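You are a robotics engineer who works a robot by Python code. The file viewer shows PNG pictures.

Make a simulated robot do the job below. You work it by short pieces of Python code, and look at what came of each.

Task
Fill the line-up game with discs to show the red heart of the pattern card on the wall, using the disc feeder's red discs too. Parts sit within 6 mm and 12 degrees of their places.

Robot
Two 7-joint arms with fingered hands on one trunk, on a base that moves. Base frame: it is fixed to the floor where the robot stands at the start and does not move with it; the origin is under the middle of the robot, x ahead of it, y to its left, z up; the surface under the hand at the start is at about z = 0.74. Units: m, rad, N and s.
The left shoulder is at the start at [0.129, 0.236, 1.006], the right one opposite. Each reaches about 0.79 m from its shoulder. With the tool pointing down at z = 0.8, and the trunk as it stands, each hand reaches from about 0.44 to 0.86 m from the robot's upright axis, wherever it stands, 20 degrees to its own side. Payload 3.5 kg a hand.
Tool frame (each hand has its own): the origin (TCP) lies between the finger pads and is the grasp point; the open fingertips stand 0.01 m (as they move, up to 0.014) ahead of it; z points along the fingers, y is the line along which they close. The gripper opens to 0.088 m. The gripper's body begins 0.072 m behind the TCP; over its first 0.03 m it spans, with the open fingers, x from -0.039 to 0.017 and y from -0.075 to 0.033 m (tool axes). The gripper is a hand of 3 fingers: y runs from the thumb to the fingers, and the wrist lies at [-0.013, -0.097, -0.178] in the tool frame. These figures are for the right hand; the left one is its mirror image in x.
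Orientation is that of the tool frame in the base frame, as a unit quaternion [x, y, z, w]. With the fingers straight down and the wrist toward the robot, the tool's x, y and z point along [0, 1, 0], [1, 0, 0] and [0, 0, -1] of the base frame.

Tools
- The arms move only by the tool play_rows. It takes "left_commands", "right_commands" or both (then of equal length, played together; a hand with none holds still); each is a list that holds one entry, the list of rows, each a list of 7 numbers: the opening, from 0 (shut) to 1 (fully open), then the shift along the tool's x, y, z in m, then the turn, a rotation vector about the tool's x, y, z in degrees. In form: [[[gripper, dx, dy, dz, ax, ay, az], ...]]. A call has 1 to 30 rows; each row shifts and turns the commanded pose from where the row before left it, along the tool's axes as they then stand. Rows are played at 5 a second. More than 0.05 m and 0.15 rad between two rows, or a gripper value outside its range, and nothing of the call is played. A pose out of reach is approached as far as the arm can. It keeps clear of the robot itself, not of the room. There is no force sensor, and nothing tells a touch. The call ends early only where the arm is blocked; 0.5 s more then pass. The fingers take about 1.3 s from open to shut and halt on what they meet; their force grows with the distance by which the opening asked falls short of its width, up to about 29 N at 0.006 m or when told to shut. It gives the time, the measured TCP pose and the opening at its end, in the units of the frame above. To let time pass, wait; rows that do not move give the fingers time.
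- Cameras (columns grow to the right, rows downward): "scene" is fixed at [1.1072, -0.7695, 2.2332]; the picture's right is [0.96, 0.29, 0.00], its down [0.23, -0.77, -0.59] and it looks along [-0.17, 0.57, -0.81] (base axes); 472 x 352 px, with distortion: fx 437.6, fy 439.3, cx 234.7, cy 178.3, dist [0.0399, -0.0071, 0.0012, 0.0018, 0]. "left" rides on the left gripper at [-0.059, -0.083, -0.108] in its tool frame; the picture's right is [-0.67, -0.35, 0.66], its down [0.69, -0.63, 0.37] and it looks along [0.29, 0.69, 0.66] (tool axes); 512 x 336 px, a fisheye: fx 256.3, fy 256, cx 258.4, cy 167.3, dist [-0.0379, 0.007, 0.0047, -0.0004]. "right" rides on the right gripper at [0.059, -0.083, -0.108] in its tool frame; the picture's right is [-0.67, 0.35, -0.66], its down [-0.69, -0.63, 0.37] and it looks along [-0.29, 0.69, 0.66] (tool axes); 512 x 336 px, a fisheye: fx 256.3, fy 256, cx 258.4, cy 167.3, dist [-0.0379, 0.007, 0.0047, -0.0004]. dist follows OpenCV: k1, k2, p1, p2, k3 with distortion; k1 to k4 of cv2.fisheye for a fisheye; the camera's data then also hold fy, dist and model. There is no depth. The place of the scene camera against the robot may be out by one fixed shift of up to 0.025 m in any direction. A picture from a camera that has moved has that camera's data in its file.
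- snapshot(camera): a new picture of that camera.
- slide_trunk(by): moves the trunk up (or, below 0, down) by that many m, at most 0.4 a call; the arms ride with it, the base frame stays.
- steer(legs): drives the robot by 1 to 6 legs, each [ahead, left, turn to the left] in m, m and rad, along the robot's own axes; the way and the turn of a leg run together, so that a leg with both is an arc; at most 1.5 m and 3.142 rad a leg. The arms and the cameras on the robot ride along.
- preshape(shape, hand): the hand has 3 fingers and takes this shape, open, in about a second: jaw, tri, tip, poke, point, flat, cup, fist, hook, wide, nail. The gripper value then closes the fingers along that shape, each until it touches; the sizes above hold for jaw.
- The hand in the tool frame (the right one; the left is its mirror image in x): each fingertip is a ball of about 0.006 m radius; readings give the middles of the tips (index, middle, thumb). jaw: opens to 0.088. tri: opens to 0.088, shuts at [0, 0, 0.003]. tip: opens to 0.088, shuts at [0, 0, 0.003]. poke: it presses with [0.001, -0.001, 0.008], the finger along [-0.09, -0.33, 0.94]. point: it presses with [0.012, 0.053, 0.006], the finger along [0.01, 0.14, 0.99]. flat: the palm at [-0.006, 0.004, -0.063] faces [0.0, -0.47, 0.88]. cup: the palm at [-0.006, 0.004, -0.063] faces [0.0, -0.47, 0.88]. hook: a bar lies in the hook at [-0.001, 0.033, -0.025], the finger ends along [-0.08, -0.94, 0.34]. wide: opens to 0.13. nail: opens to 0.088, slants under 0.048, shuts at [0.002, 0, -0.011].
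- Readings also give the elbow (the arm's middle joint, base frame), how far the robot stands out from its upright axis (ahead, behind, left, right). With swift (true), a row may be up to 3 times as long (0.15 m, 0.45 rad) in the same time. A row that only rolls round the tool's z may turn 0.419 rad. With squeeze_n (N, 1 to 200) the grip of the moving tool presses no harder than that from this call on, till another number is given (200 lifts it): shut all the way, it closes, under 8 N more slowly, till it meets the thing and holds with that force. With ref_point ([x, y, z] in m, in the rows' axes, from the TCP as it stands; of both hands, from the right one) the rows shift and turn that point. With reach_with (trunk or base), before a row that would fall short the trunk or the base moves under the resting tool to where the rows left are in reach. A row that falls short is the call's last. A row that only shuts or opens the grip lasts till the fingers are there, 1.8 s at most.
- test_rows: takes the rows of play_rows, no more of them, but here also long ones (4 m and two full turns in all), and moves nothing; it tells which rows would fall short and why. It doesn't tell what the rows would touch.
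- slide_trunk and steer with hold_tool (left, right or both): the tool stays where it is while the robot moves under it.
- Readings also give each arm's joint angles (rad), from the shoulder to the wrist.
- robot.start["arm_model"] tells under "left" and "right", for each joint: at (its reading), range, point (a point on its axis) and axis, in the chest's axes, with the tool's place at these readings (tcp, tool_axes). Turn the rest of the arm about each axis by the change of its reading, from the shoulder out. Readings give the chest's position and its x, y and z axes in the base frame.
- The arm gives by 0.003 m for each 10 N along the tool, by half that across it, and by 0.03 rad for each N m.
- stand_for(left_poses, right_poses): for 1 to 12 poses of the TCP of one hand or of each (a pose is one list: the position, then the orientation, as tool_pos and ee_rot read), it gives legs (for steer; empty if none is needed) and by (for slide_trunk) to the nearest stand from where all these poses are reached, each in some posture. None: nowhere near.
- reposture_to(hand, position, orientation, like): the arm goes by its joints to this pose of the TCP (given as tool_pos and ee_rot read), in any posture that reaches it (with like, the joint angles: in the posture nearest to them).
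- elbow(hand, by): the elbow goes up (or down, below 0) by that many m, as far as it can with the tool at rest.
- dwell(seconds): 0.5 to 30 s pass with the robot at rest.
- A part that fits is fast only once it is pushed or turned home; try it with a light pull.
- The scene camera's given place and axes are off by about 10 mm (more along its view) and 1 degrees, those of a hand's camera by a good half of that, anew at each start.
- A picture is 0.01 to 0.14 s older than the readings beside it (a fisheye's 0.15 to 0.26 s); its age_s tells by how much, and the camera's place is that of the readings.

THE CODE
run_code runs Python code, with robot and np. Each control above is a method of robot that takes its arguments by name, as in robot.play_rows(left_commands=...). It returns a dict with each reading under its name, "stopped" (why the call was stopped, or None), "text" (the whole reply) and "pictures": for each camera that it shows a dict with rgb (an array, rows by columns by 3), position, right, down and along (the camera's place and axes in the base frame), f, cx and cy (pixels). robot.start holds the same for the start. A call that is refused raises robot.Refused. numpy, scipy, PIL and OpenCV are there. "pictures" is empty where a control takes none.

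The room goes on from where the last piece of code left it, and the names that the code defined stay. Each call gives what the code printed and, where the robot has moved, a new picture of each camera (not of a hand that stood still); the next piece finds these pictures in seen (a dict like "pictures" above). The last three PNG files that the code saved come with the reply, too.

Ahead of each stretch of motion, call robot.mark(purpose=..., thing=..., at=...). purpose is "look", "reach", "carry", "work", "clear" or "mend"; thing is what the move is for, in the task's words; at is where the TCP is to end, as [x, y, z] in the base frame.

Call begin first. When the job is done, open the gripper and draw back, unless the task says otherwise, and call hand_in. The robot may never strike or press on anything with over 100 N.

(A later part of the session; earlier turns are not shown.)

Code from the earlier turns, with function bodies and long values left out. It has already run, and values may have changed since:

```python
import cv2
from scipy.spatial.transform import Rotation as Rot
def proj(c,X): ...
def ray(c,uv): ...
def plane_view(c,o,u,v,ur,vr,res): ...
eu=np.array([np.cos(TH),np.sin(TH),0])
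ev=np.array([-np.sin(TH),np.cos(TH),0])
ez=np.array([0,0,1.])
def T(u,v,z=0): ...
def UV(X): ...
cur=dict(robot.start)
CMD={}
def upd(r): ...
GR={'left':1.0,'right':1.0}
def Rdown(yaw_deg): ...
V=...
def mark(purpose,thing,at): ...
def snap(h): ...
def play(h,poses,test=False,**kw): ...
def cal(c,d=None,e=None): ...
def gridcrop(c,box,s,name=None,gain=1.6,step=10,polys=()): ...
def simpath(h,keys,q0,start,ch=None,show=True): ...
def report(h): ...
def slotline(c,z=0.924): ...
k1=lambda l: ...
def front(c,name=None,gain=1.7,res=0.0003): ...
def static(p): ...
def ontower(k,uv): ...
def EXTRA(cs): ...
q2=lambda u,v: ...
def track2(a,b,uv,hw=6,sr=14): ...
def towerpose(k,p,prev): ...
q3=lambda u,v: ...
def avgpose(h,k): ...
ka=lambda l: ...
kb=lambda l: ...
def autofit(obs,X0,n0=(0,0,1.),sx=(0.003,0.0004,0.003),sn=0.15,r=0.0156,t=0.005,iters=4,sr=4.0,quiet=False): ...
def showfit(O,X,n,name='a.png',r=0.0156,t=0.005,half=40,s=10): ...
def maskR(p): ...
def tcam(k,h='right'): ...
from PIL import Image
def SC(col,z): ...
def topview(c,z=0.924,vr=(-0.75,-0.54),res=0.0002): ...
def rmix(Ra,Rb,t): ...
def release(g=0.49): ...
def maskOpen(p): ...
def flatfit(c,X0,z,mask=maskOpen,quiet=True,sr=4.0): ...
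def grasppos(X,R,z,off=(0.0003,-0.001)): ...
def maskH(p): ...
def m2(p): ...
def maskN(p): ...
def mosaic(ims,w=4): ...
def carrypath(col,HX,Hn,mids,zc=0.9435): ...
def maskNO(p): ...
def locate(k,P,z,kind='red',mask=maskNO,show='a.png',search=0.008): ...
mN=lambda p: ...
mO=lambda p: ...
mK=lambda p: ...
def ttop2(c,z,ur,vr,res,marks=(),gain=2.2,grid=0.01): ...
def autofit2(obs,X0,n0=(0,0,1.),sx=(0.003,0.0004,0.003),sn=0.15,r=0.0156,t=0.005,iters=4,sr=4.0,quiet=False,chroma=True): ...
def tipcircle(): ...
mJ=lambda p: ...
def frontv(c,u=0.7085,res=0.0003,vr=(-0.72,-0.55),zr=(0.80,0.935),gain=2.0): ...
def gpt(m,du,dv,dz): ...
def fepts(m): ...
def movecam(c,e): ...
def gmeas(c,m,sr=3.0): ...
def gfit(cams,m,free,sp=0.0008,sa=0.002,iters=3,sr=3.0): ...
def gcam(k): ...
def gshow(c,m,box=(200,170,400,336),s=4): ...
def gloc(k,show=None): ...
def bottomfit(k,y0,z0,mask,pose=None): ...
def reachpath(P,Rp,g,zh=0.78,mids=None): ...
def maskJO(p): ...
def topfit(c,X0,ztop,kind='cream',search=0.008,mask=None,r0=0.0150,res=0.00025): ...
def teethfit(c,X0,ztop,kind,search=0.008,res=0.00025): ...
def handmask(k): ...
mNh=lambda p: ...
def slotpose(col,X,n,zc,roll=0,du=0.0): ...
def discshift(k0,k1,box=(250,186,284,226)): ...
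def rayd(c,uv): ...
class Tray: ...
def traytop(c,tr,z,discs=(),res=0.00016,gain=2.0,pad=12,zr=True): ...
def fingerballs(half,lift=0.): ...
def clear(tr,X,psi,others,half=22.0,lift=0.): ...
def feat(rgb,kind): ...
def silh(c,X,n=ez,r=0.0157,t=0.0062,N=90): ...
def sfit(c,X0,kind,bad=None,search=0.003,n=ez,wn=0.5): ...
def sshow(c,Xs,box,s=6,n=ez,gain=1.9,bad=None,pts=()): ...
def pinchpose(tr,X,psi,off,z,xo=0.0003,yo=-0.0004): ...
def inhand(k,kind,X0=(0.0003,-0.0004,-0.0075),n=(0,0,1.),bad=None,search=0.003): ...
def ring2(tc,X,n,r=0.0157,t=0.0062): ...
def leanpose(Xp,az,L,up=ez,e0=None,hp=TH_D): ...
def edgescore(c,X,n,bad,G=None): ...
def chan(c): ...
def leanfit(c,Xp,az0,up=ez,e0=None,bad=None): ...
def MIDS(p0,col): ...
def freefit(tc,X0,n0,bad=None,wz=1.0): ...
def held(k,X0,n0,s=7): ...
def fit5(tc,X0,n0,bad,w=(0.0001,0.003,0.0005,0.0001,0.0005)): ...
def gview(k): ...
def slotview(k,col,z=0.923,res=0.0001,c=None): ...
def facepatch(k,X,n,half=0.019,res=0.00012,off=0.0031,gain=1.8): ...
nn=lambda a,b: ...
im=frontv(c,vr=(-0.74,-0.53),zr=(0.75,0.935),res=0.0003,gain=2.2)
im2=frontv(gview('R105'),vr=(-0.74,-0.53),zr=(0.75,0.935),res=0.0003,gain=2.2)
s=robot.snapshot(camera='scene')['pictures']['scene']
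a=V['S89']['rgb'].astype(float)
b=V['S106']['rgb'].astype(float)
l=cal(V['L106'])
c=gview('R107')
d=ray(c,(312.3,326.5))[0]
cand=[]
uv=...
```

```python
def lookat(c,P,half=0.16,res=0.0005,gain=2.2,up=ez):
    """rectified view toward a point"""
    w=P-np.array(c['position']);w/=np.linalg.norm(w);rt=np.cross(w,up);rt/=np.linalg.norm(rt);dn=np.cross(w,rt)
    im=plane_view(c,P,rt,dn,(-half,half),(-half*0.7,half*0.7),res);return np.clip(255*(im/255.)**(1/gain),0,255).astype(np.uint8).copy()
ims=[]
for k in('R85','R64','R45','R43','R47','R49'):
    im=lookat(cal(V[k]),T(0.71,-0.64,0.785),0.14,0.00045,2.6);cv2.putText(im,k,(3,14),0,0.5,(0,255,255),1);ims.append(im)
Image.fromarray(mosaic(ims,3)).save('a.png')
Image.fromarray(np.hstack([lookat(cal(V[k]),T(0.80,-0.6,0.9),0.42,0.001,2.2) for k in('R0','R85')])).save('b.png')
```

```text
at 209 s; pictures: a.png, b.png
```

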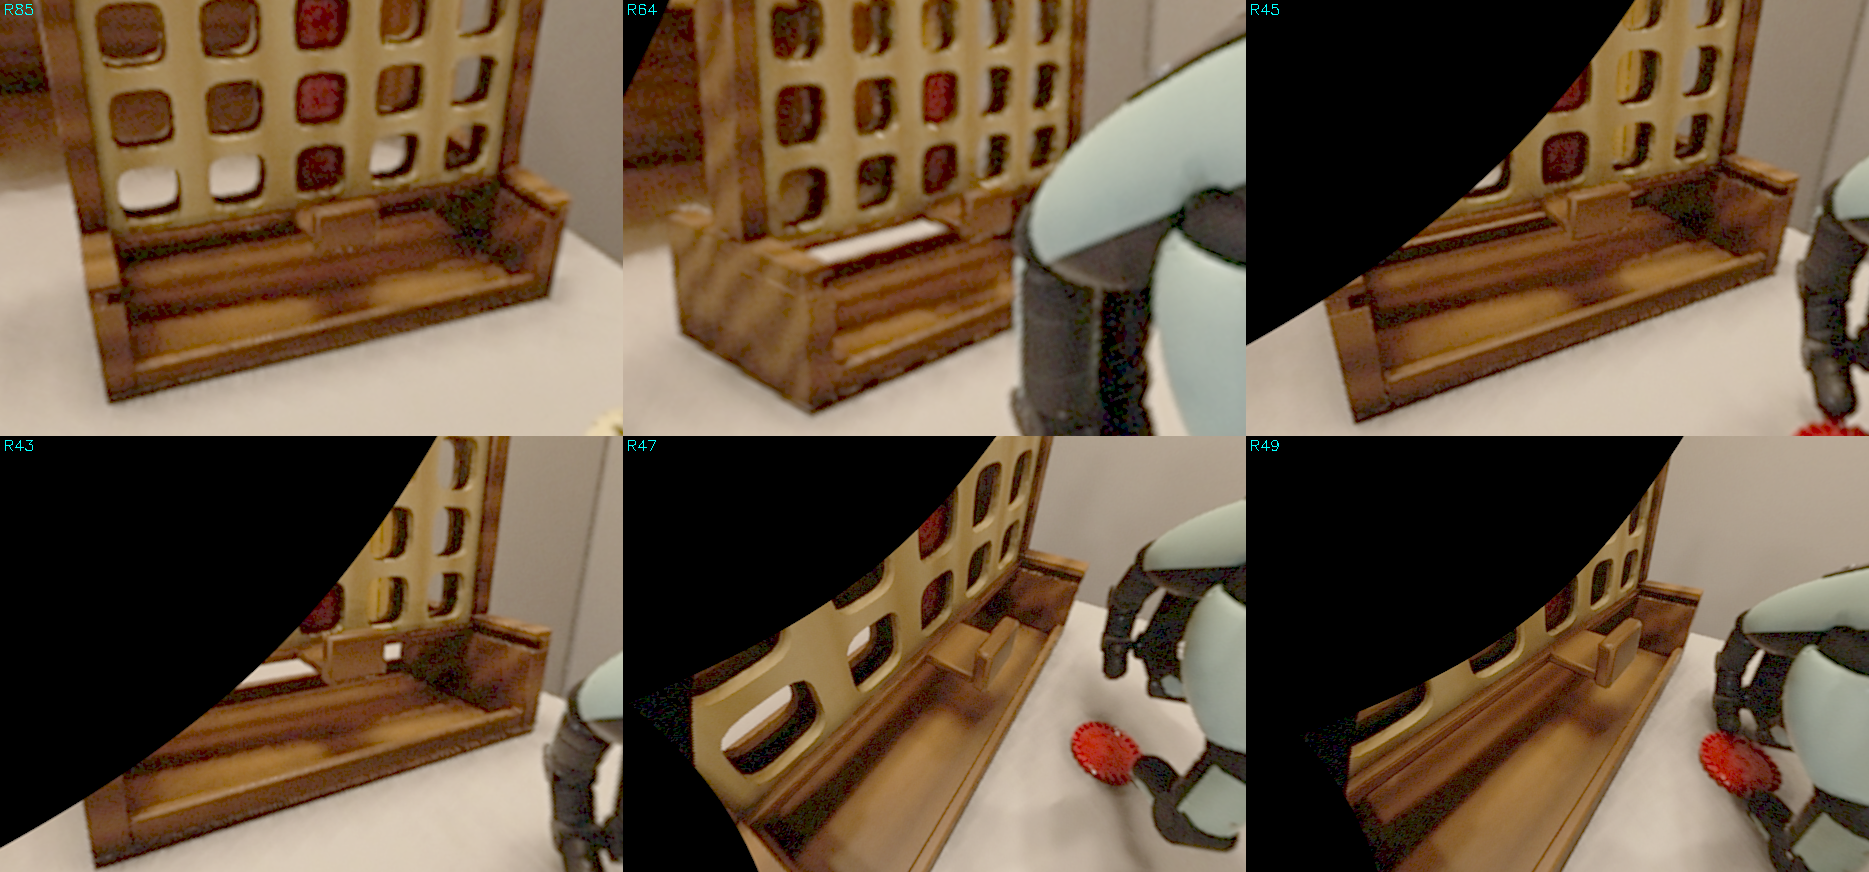

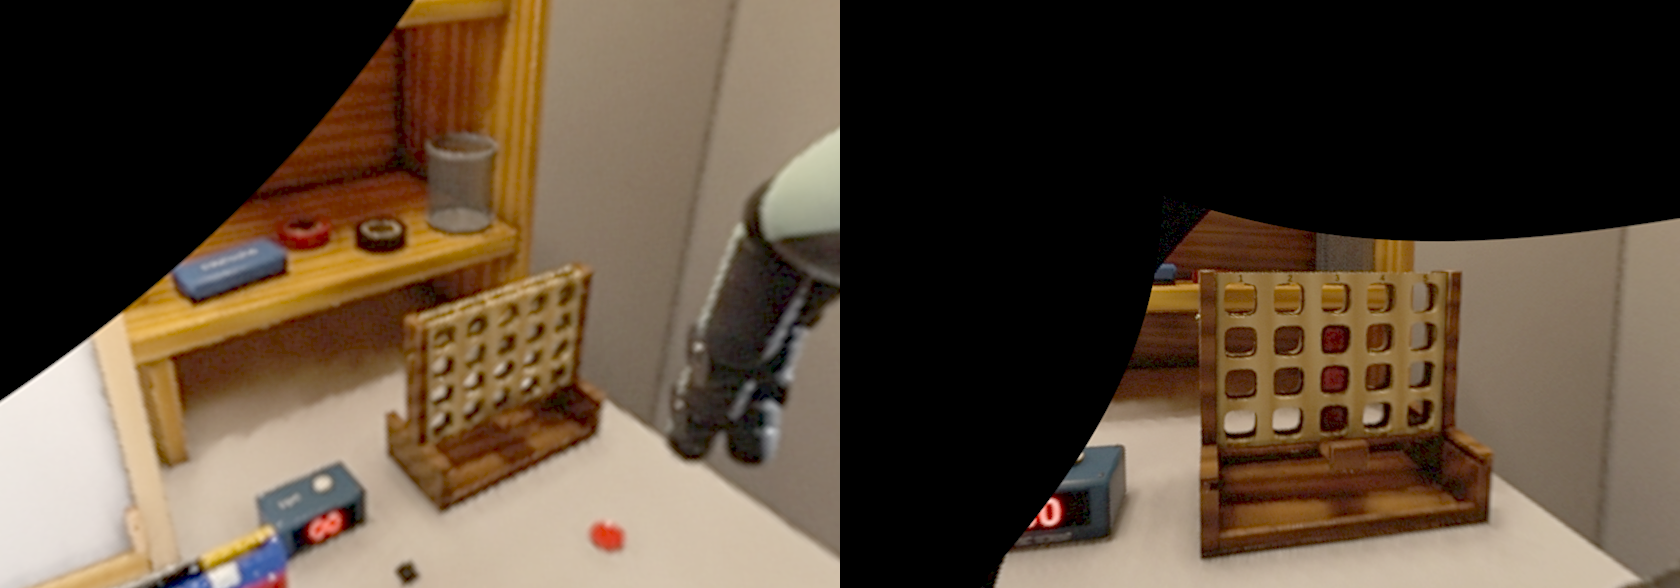

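```python
def sidev(c,v,ur=(0.64,0.80),zr=(0.73,0.82),res=0.00026,gain=2.8,lab=''):
    im=plane_view(c,T(0,v,0),eu,-ez,ur,(-zr[1],-zr[0]),res);im=np.clip(255*(im/255.)**(1/gain),0,255).astype(np.uint8).copy()
    for z in np.arange(zr[0],zr[1],0.01):
        rr=int(round((zr[1]-z)/res));cv2.putText(im,'%.2f'%z,(2,rr+4),0,0.35,(0,255,255),1)
        for u in np.arange(ur[0],ur[1],0.01): cv2.circle(im,(int(round((u-ur[0])/res)),rr),1,(0,255,255),-1)
    for u in np.arange(ur[0],ur[1],0.02): cv2.putText(im,'%.2f'%u,(int(round((u-ur[0])/res))-12,12),0,0.35,(0,255,255),1)
    cv2.putText(im,lab,(40,30),0,0.5,(255,255,0),1);return im
ims=[sidev(cal(V[k]),v,lab='%s v=%.3f'%(k,v)) for k,v in[('R64',-0.541),('R61',-0.541),('R0',-0.541),('R85',-0.737),('R43',-0.737),('R45',-0.737),('R47',-0.737),('R49',-0.737),('R64',-0.737)]]
Image.fromarray(mosaic(ims,3)).save('a.png')
ims=[ttop2(cal(V[k]),0.746,(0.64,0.80),(-0.77,-0.52),0.0004,gain=2.8) for k in('R85','R45','R47','R49','R64','R0')]
Image.fromarray(mosaic(ims,3)).save('b.png')
```

```text
at 209 s; pictures: a.png, b.png
```

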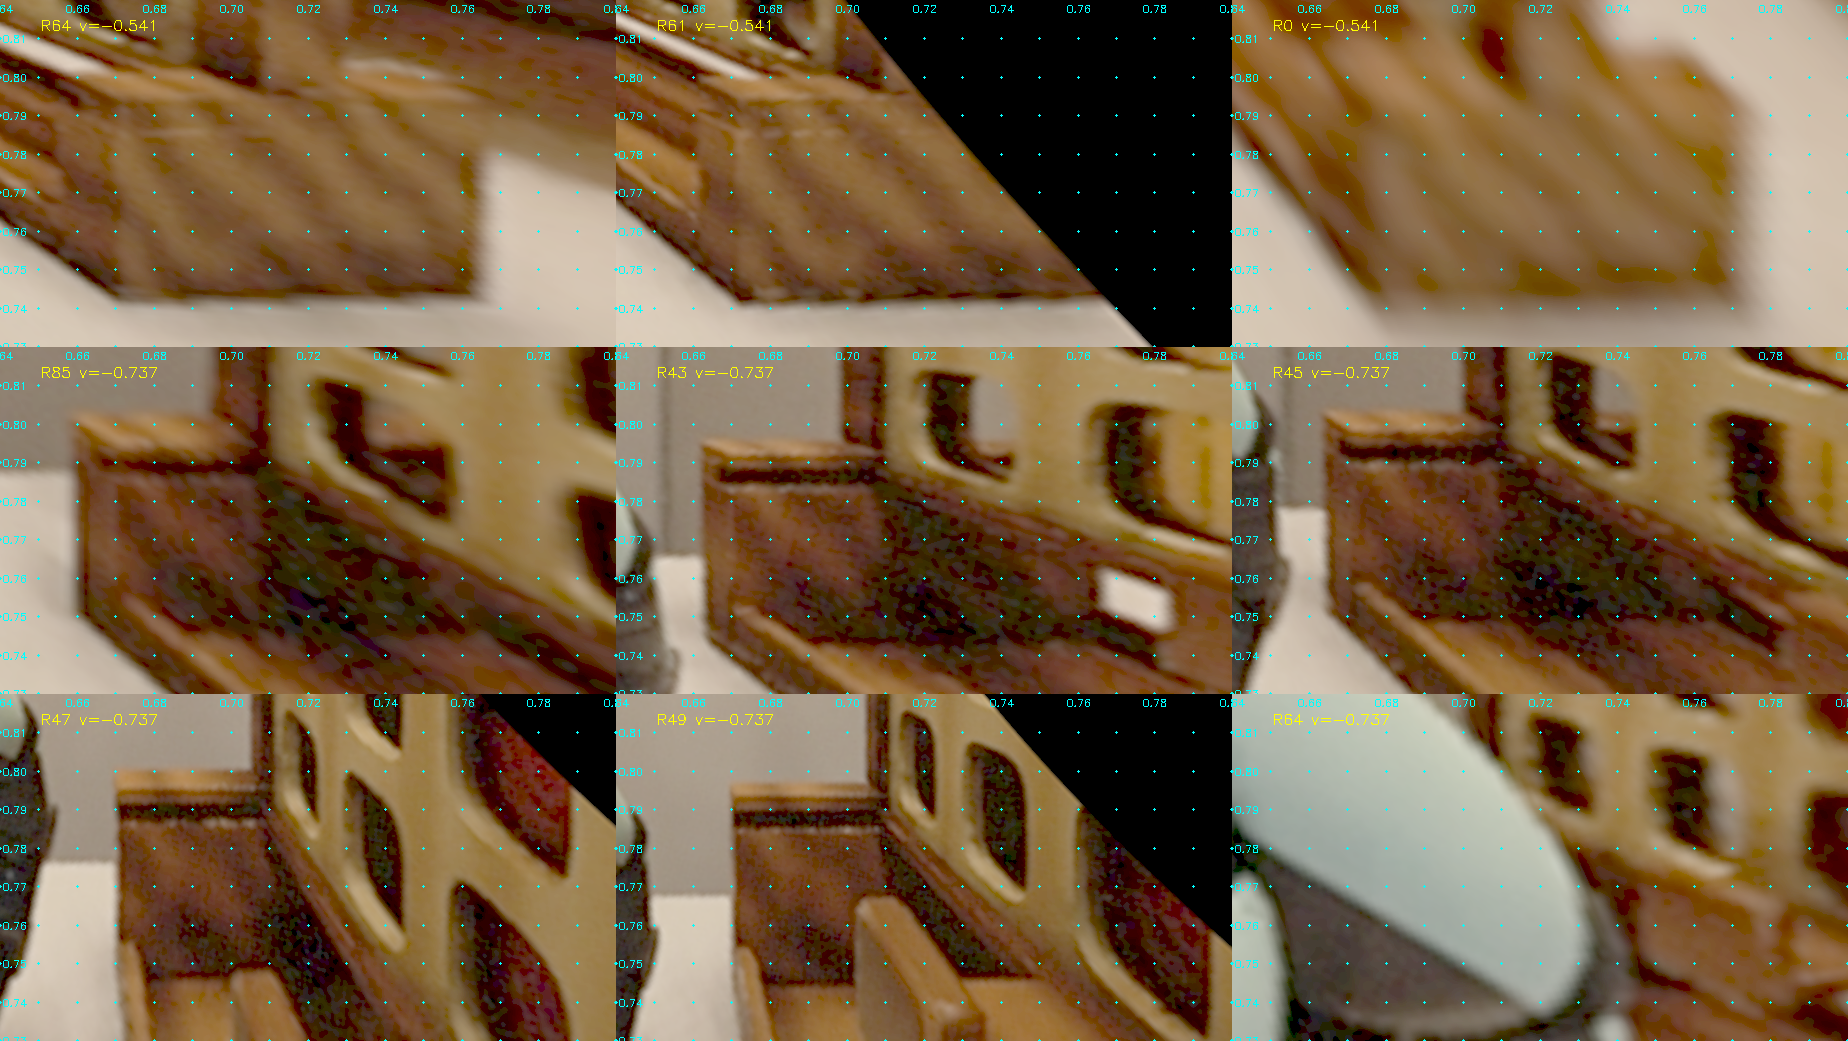

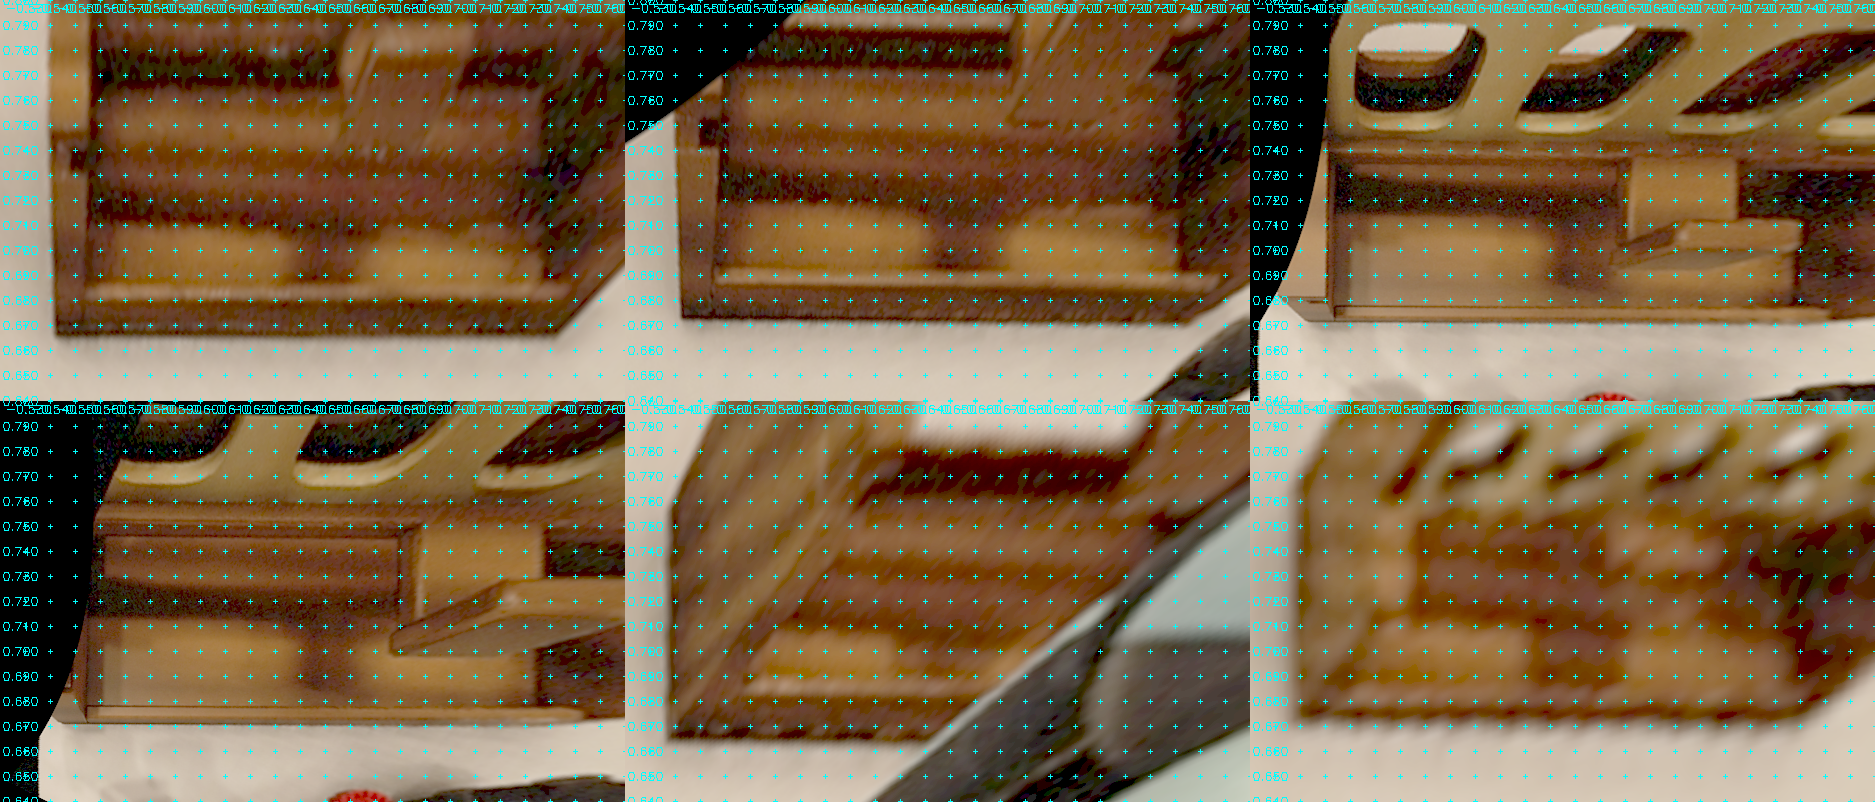

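```python
def frontg(c,u,vr=(-0.76,-0.53),zr=(0.735,0.82),res=0.00025,gain=2.8,lab=''):
    im=plane_view(c,T(u,0,0),-ev,-ez,(-vr[1],-vr[0]),(-zr[1],-zr[0]),res);im=np.clip(255*(im/255.)**(1/gain),0,255).astype(np.uint8).copy()
    for z in np.arange(np.ceil(zr[0]*100)/100,zr[1],0.01):
        rr=int(round((zr[1]-z)/res));cv2.putText(im,'%.2f'%z,(2,rr+4),0,0.35,(0,255,255),1)
        for v in np.arange(vr[0],vr[1],0.01): cv2.circle(im,(int(round((vr[1]-v)/res)),rr),1,(0,255,255),-1)
    for v in np.arange(vr[0],vr[1],0.02): cv2.putText(im,'%.2f'%v,(int(round((vr[1]-v)/res))-16,12),0,0.35,(0,255,255),1)
    cv2.putText(im,lab,(40,30),0,0.5,(255,255,0),1);return im
ims=[]
for k in('R85','R43','R47','R49'):
    for u in(0.7106,0.687): ims.append(frontg(cal(V[k]),u,lab='%s u=%.4f'%(k,u)))
Image.fromarray(mosaic(ims,2)).save('a.png')
Image.fromarray(np.hstack([ttop2(gview('R107'),z,(0.66,0.72),(-0.68,-0.60),0.00013,gain=2.6) for z in(0.787,0.797)]+[ttop2(cal(V['R47']),0.797,(0.66,0.72),(-0.68,-0.60),0.00013,gain=2.6)])).save('b.png')
```

```text
at 209 s; pictures: a.png, b.png
```

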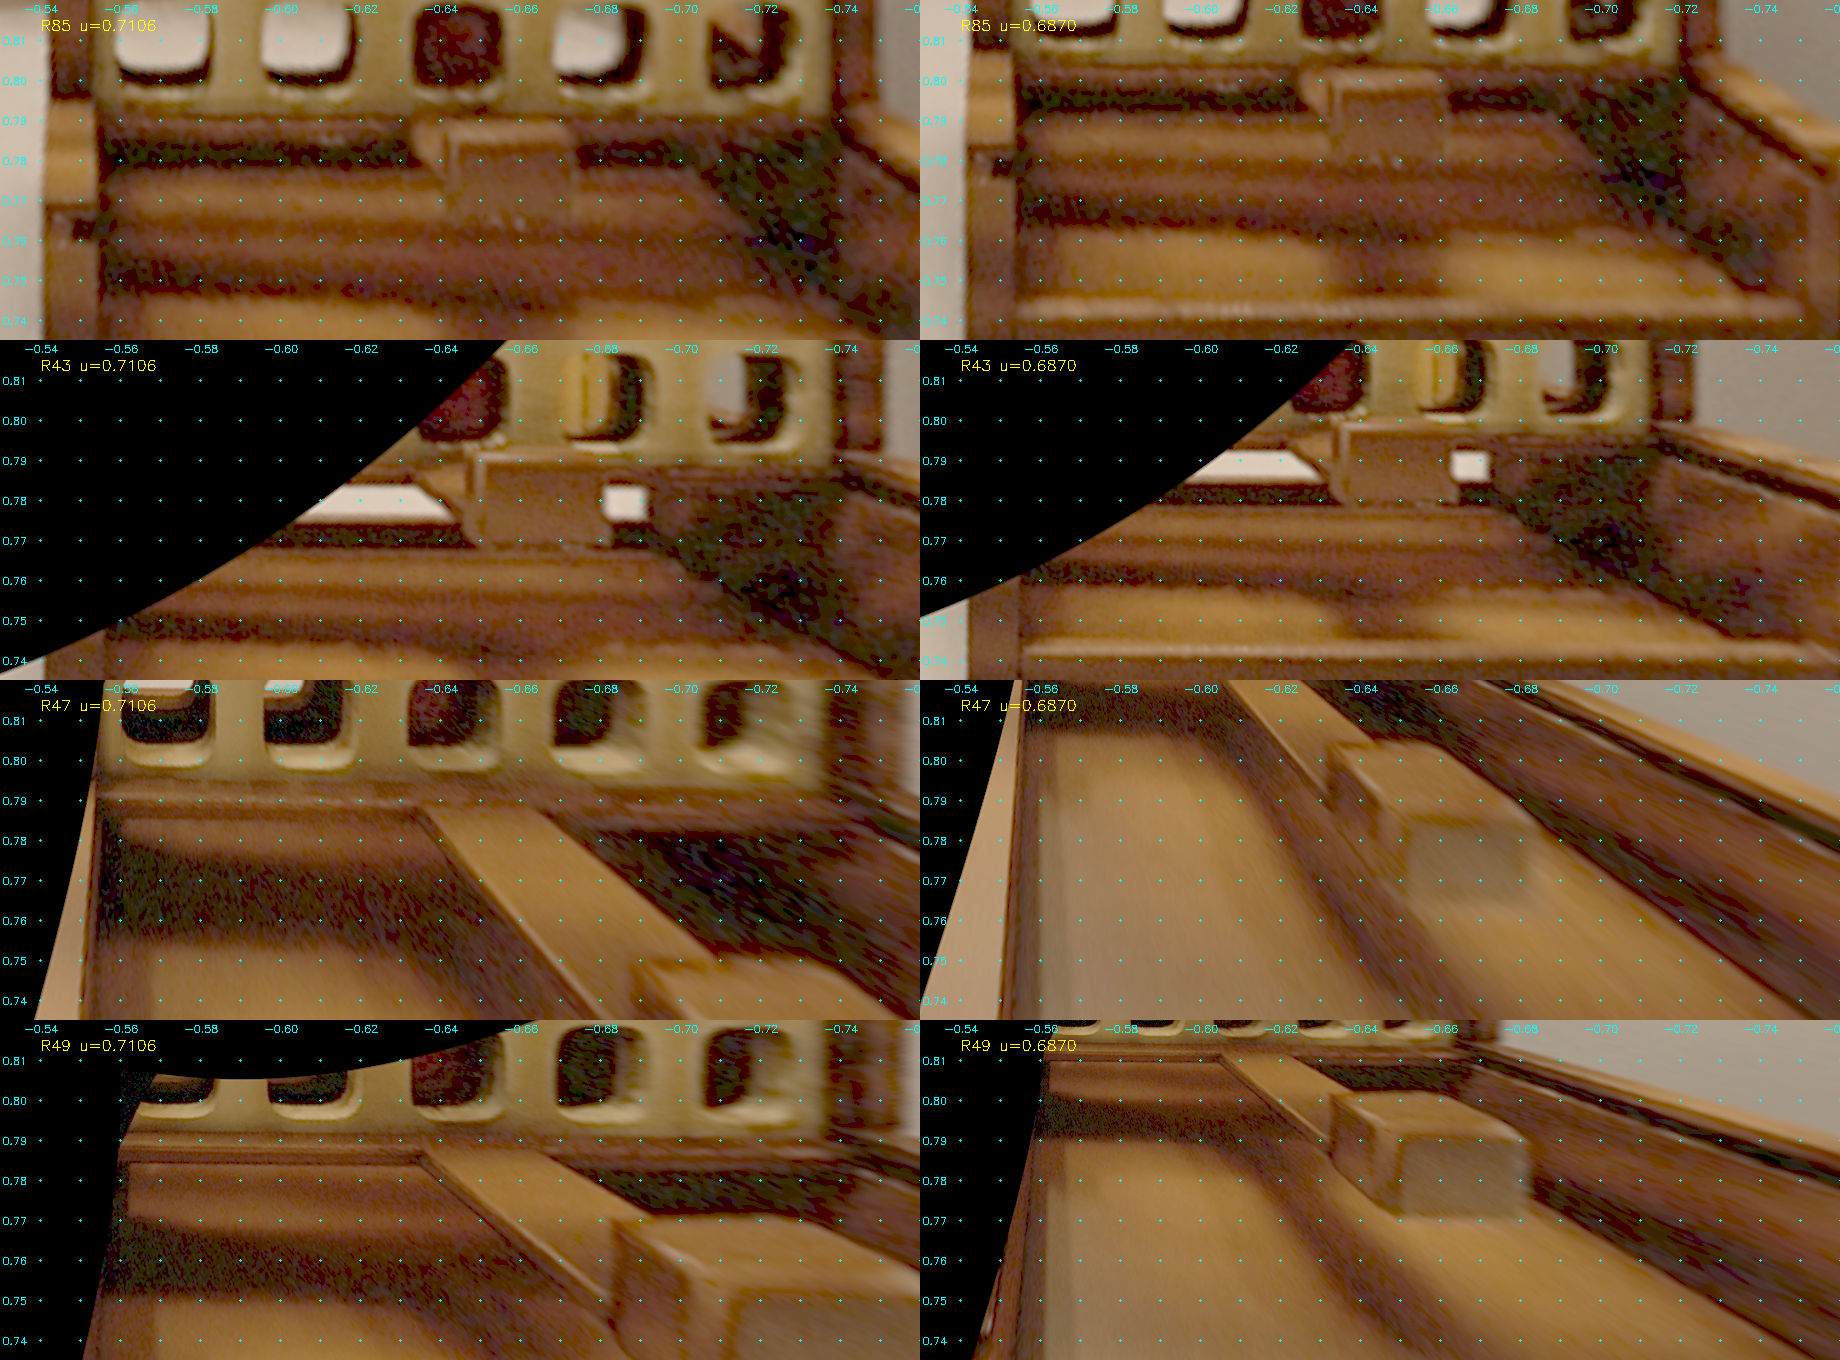

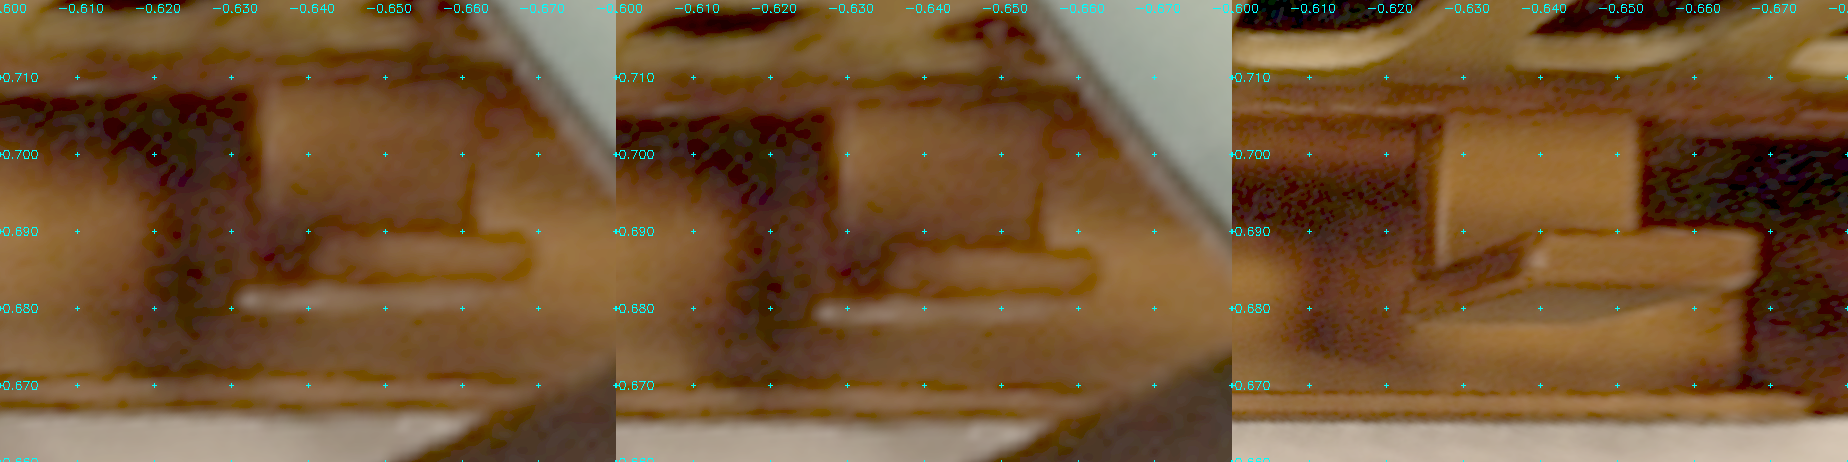

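```python
GRID=globals().get('GRID');print(GRID)
Rf=Rdown(0);Pf=T(0.555,-0.603,0)
ps=reachpath(Pf,Rf,0.232,zh=0.768,mids=[(T(0.60,-0.61,0.885),0.6)])
ps=[(p,R,0.232) for p,R,g in ps]
simpath('right',[(str(i),p,R) for i,(p,R,_) in enumerate(ps)][2::3]+[('in',T(0.65,-0.605,0.745),Rf*Rot.from_euler('x',np.radians(-6)))],cur['right_joint angles'],CMD['right'])
print(len(ps),play('right',ps,test=True)[:100]);print(np.round(UV((Rf*Rot.from_euler('x',np.radians(-6))).apply([0,1,0])),2))
```

```text
{1: [], 2: [], 3: ['r', 'r', 'r'], 4: ['c'], 5: []}
2        [ 1.02  0.54  0.36  1.49  0.15 -1.24  1.89] worst 0.0000 elbow [ 0.26 -0.49  0.82] reach 0.470
5        [ 0.9   0.68  0.35  1.58  0.56 -1.32  1.53] worst 0.0000 elbow [ 0.23 -0.54  0.82] reach 0.453
8        [ 0.82  0.84  0.32  1.59  0.92 -1.41  1.22] worst 0.0000 elbow [ 0.2  -0.58  0.84] reach 0.453
11       [ 0.79  0.94  0.25  1.53  1.18 -1.49  0.92] worst 0.0000 elbow [ 0.19 -0.6   0.85] reach 0.463
14       [ 0.8   1.    0.14  1.46  1.35 -1.59  0.64] worst 0.0000 elbow [ 0.19 -0.61  0.87] reach 0.475
17       [ 0.77  0.97  0.09  1.43  1.34 -1.57  0.51] worst 0.0000 elbow [ 0.19 -0.61  0.85] reach 0.482
in       [ 1.07  0.83  0.01  0.92  1.13 -1.23  0.16] worst 0.0000 elbow [ 0.26 -0.55  0.87] reach 0.551
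18 every row is in reach
right fingertips at the last pose, as now bent (base frame): [[0.815, -0.155, 
[ 0.99 -0.    0.1 ]
at 209 s; pictures: scene
```

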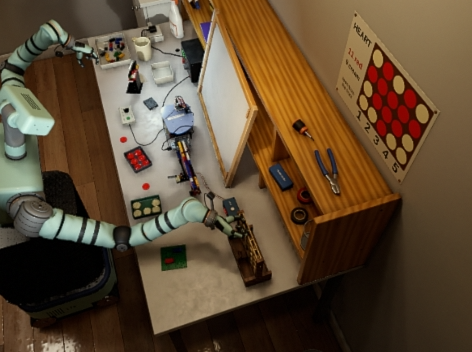

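```python
mark('mend','cream disc that fell behind the board',ps[-1][0])
r=play('right',ps[:-1],squeeze_n=8)
r=robot.preshape(shape='flat',hand='right');upd(r);GR['right']=1.0;V['R108']=snap('right');report('right');print(cur['right_fingertips'],cur['right_opening'])
c=cal(V['R108'])
Image.fromarray(lookat(c,T(0.71,-0.62,0.78),0.12,0.0002,2.6)).save('a.png')
Image.fromarray(ttop2(c,0.7515,(0.66,0.79),(-0.68,-0.54),0.00018,gain=2.8)).save('b.png')
```

```text
right cmd [ 0.555 -0.603  0.768] cam [ 2.  -0.1 -0.7] rd [2.  1.1 2. ] deg [ 0.02 -0.31  0.25] open 0.0202 q [ 0.76  1.    0.06  1.44  1.36 -1.54  0.52] elb [ 0.18 -0.61  0.86] t 212.7
right cmd [ 0.555 -0.603  0.768] cam [ 1.7 -0.5 -1.2] rd [1.7 0.6 1.5] deg [ 0.04 -0.3   0.16] open 0.0809 q [ 0.76  1.    0.06  1.44  1.36 -1.54  0.52] elb [ 0.18 -0.61  0.86] t 213.6
[[0.0091, 0.0805, -0.0203], [-0.009, 0.0869, -0.0141], [0.0408, 0.0452, -0.0394]] 0.0809
at 214 s; pictures: scene, right, a.png, b.png
```

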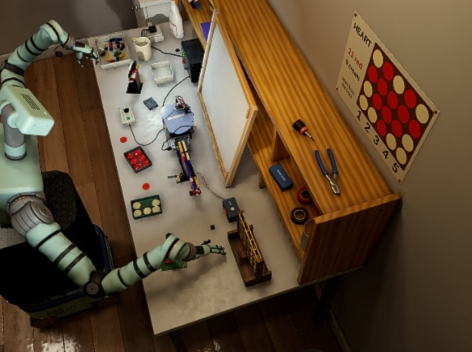

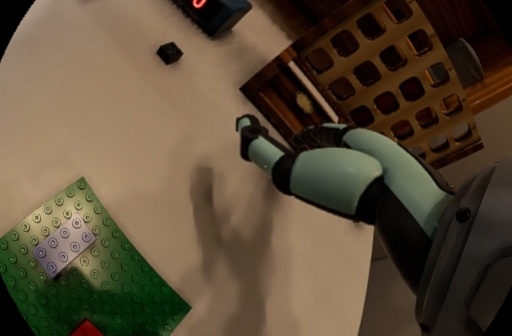

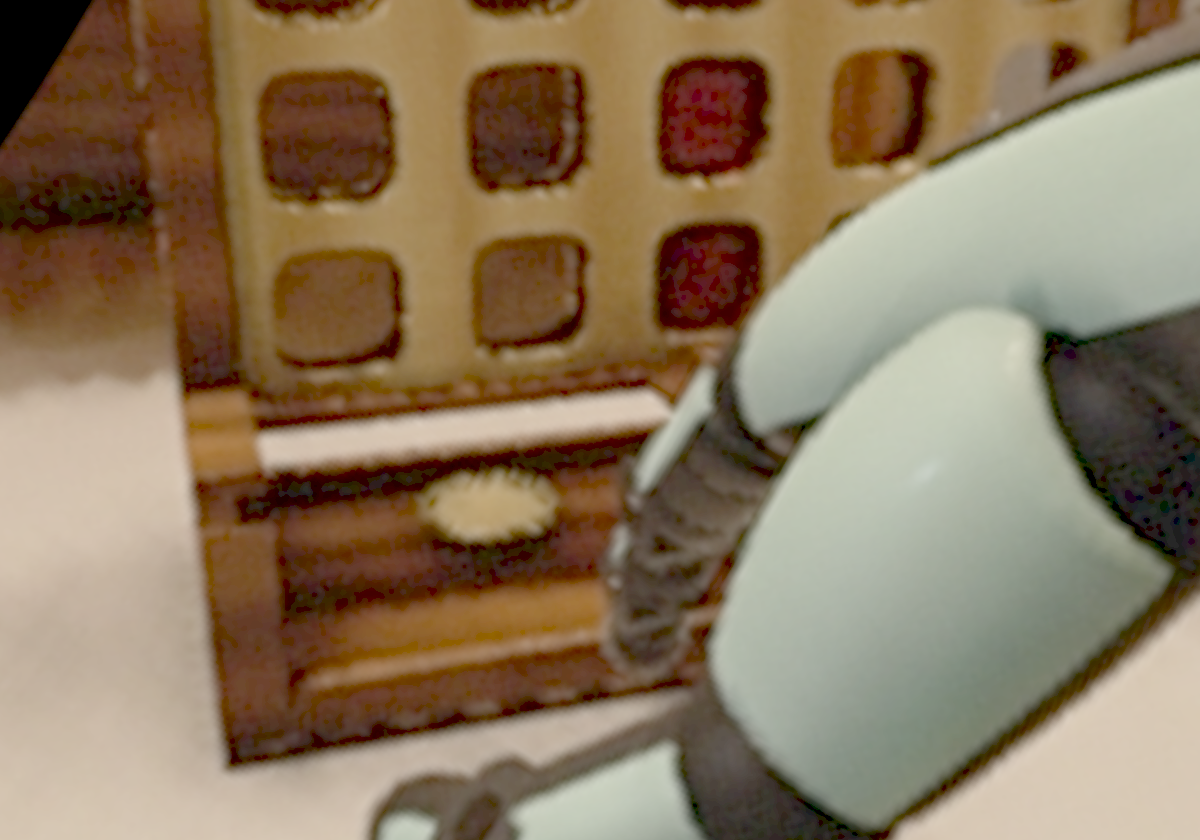

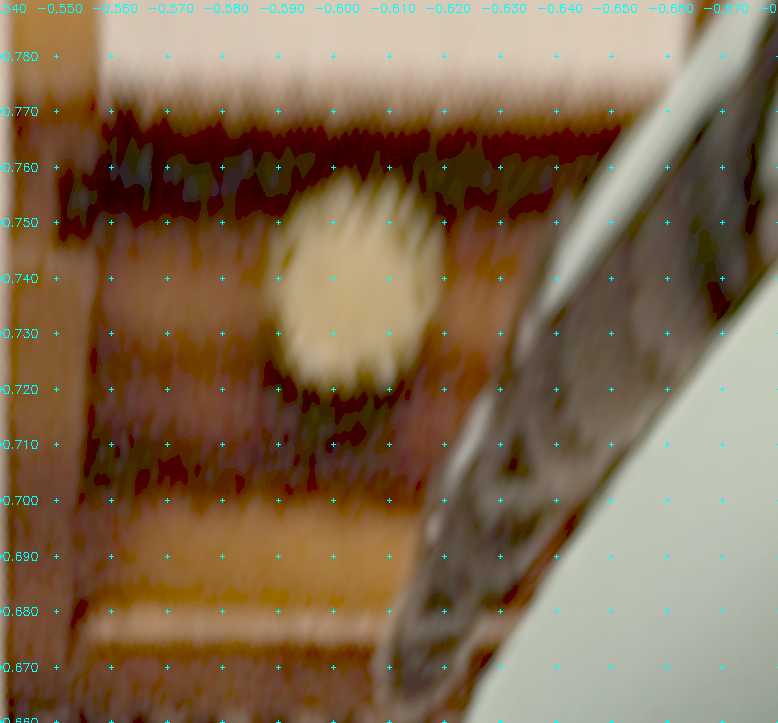

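```python
tc=tcam('R108')
def tplane(tc,x,yr,zr,res,gain=2.0):
    im=plane_view(tc,[x,0,0],[0,1,0],[0,0,1],yr,zr,res);im=np.clip(255*(im/255.)**(1/gain),0,255).astype(np.uint8).copy()
    for z in np.arange(zr[0],zr[1],0.01):
        rr=int(round((z-zr[0])/res));cv2.putText(im,'%d'%round(z*1000),(2,rr+4),0,0.4,(0,255,255),1)
        for y in np.arange(yr[0],yr[1],0.01): cv2.drawMarker(im,(int(round((y-yr[0])/res)),rr),(0,255,255),0,5,1)
    for y in np.arange(yr[0],yr[1],0.01): cv2.putText(im,'%d'%round(y*1000),(int(round((y-yr[0])/res))-8,12),0,0.4,(0,255,255),1)
    return im
Image.fromarray(np.hstack([tplane(tc,0.009,(-0.02,0.11),(-0.09,0.01),0.00015),tplane(tc,0.038,(-0.04,0.07),(-0.09,0.01),0.00015)])).save('a.png')
s=robot.snapshot(camera='scene')['pictures']['scene'];Image.fromarray(gridcrop(s,(160,215,280,295),12,None,1.5,step=0)).save('b.png')
```

```text
at 214 s; pictures: a.png, b.png
```

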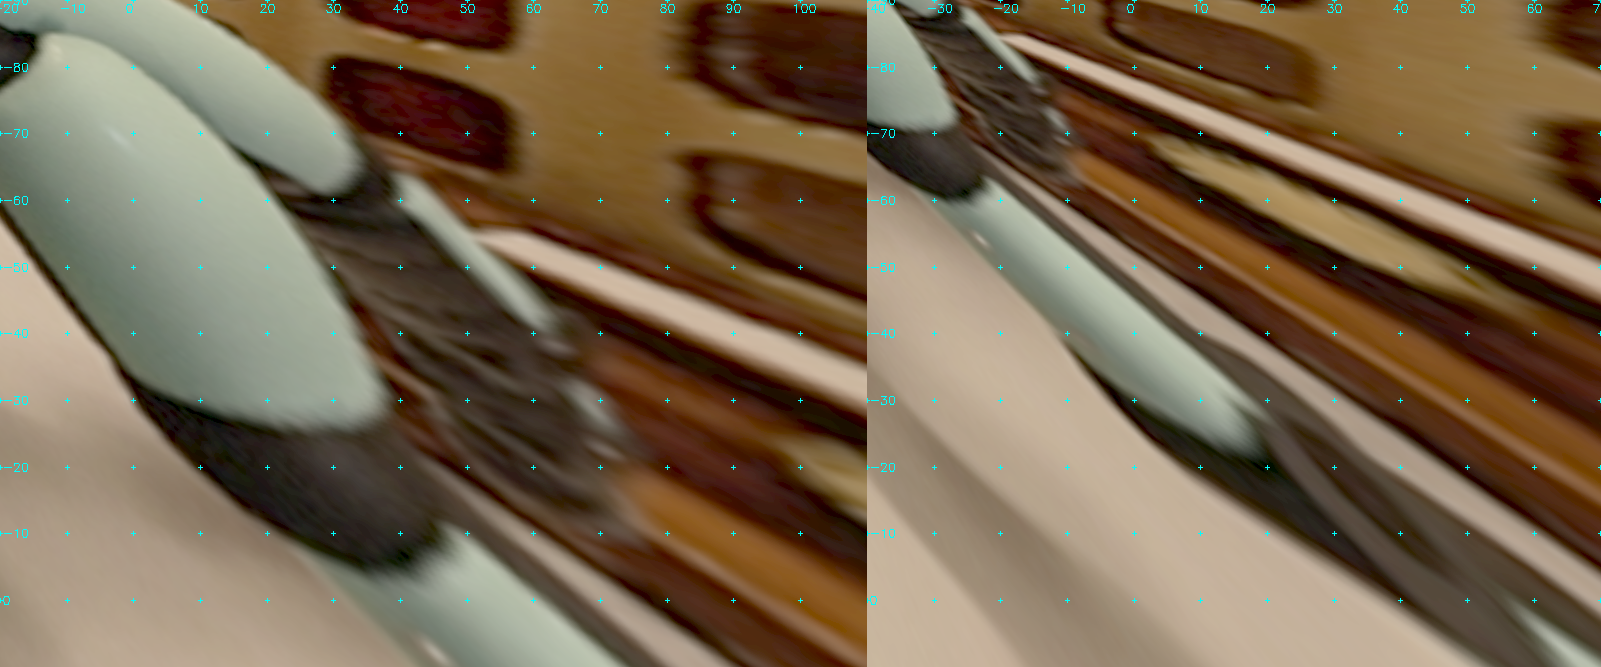

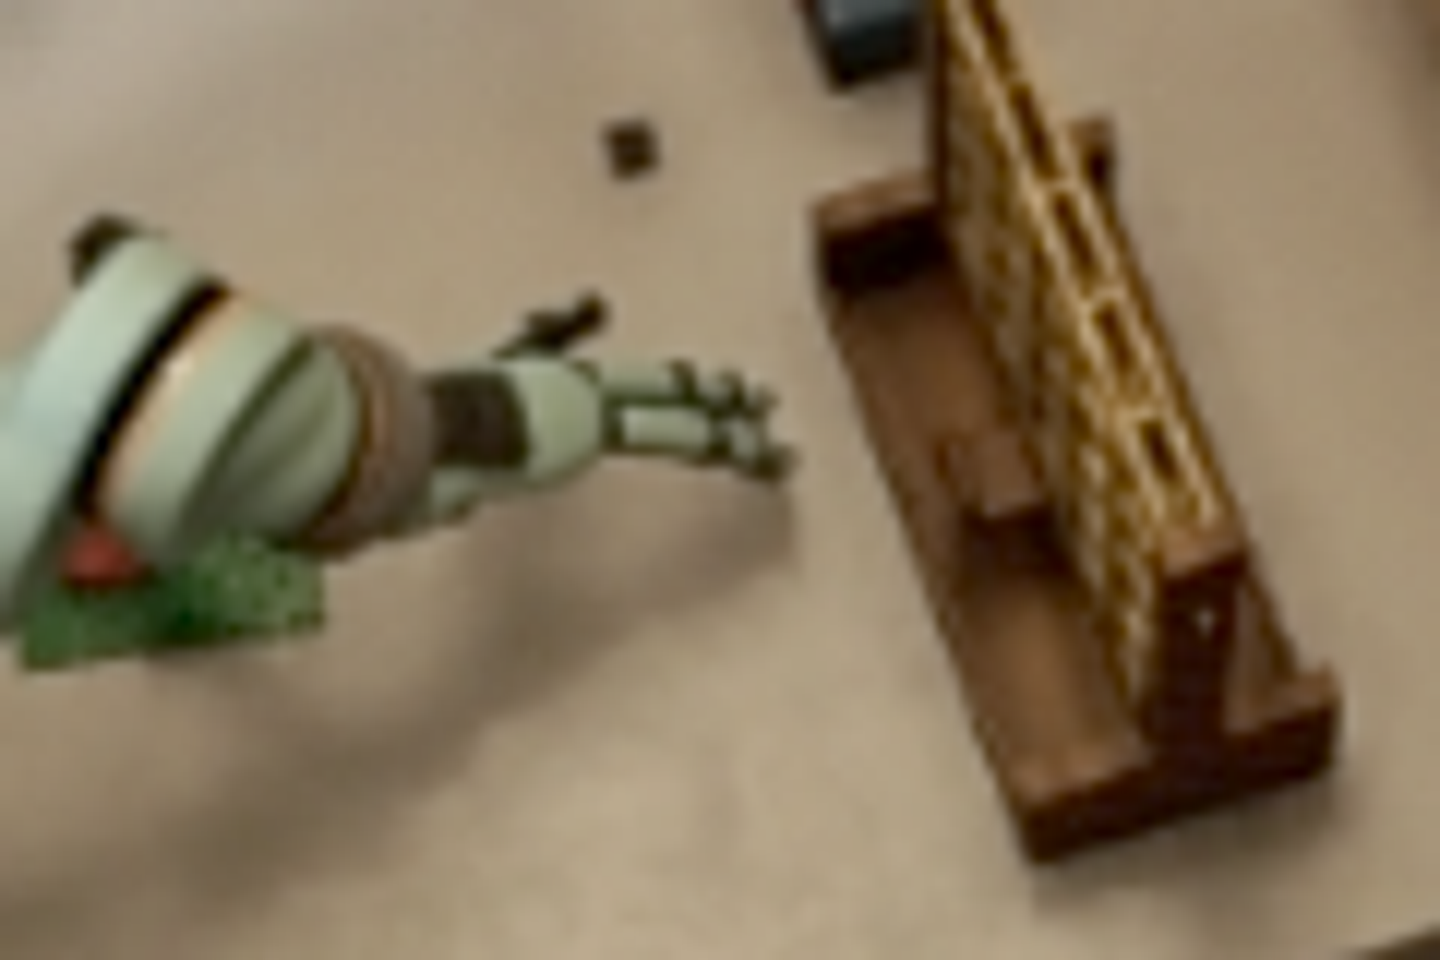

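```python
tc=tcam('R100')
Image.fromarray(gridcrop(tc,(225,110,450,300),6,None,2.4,step=10)).save('a.png')
def onx(tc,uv,x):
    d=ray(tc,uv)[0];return (tc['position']+d*(x/1000-tc['position'][0])/d[0])*1000
for nm,uv,x in[('thIP',(254,268),1),('thMCP',(300,258),2),('thCMC',(372,195),3),('ixDIP',(294,170),3),('ixPIP',(312,153),5),('ixMCP',(350,138),8),('mdDIP',(303,207),-8),('mdPIP',(305,187),-8)]:
    print(nm,np.round(onx(tc,uv,x),1),np.round(onx(tc,uv,x+2),1))
```

```text
thIP [  1.  -38.7 -18.1] [  3.  -40.2 -21.1]
thMCP [  2.  -37.7 -47. ] [  4.  -39.3 -49. ]
thCMC [  3.  -16.  -77.6] [  5.  -18.3 -78.7]
ixDIP [  3.   31.3 -20.4] [  5.   27.5 -23.4]
ixPIP [  5.   37.3 -35.1] [  7.   33.2 -37.7]
ixMCP [  8.   26.3 -66.2] [ 10.   22.3 -67.8]
mdDIP [ -8.    6.4 -26.8] [ -6.    3.8 -29.1]
mdPIP [ -8.   25.  -22.7] [ -6.   21.9 -25.2]
at 214 s; pictures: a.png
```

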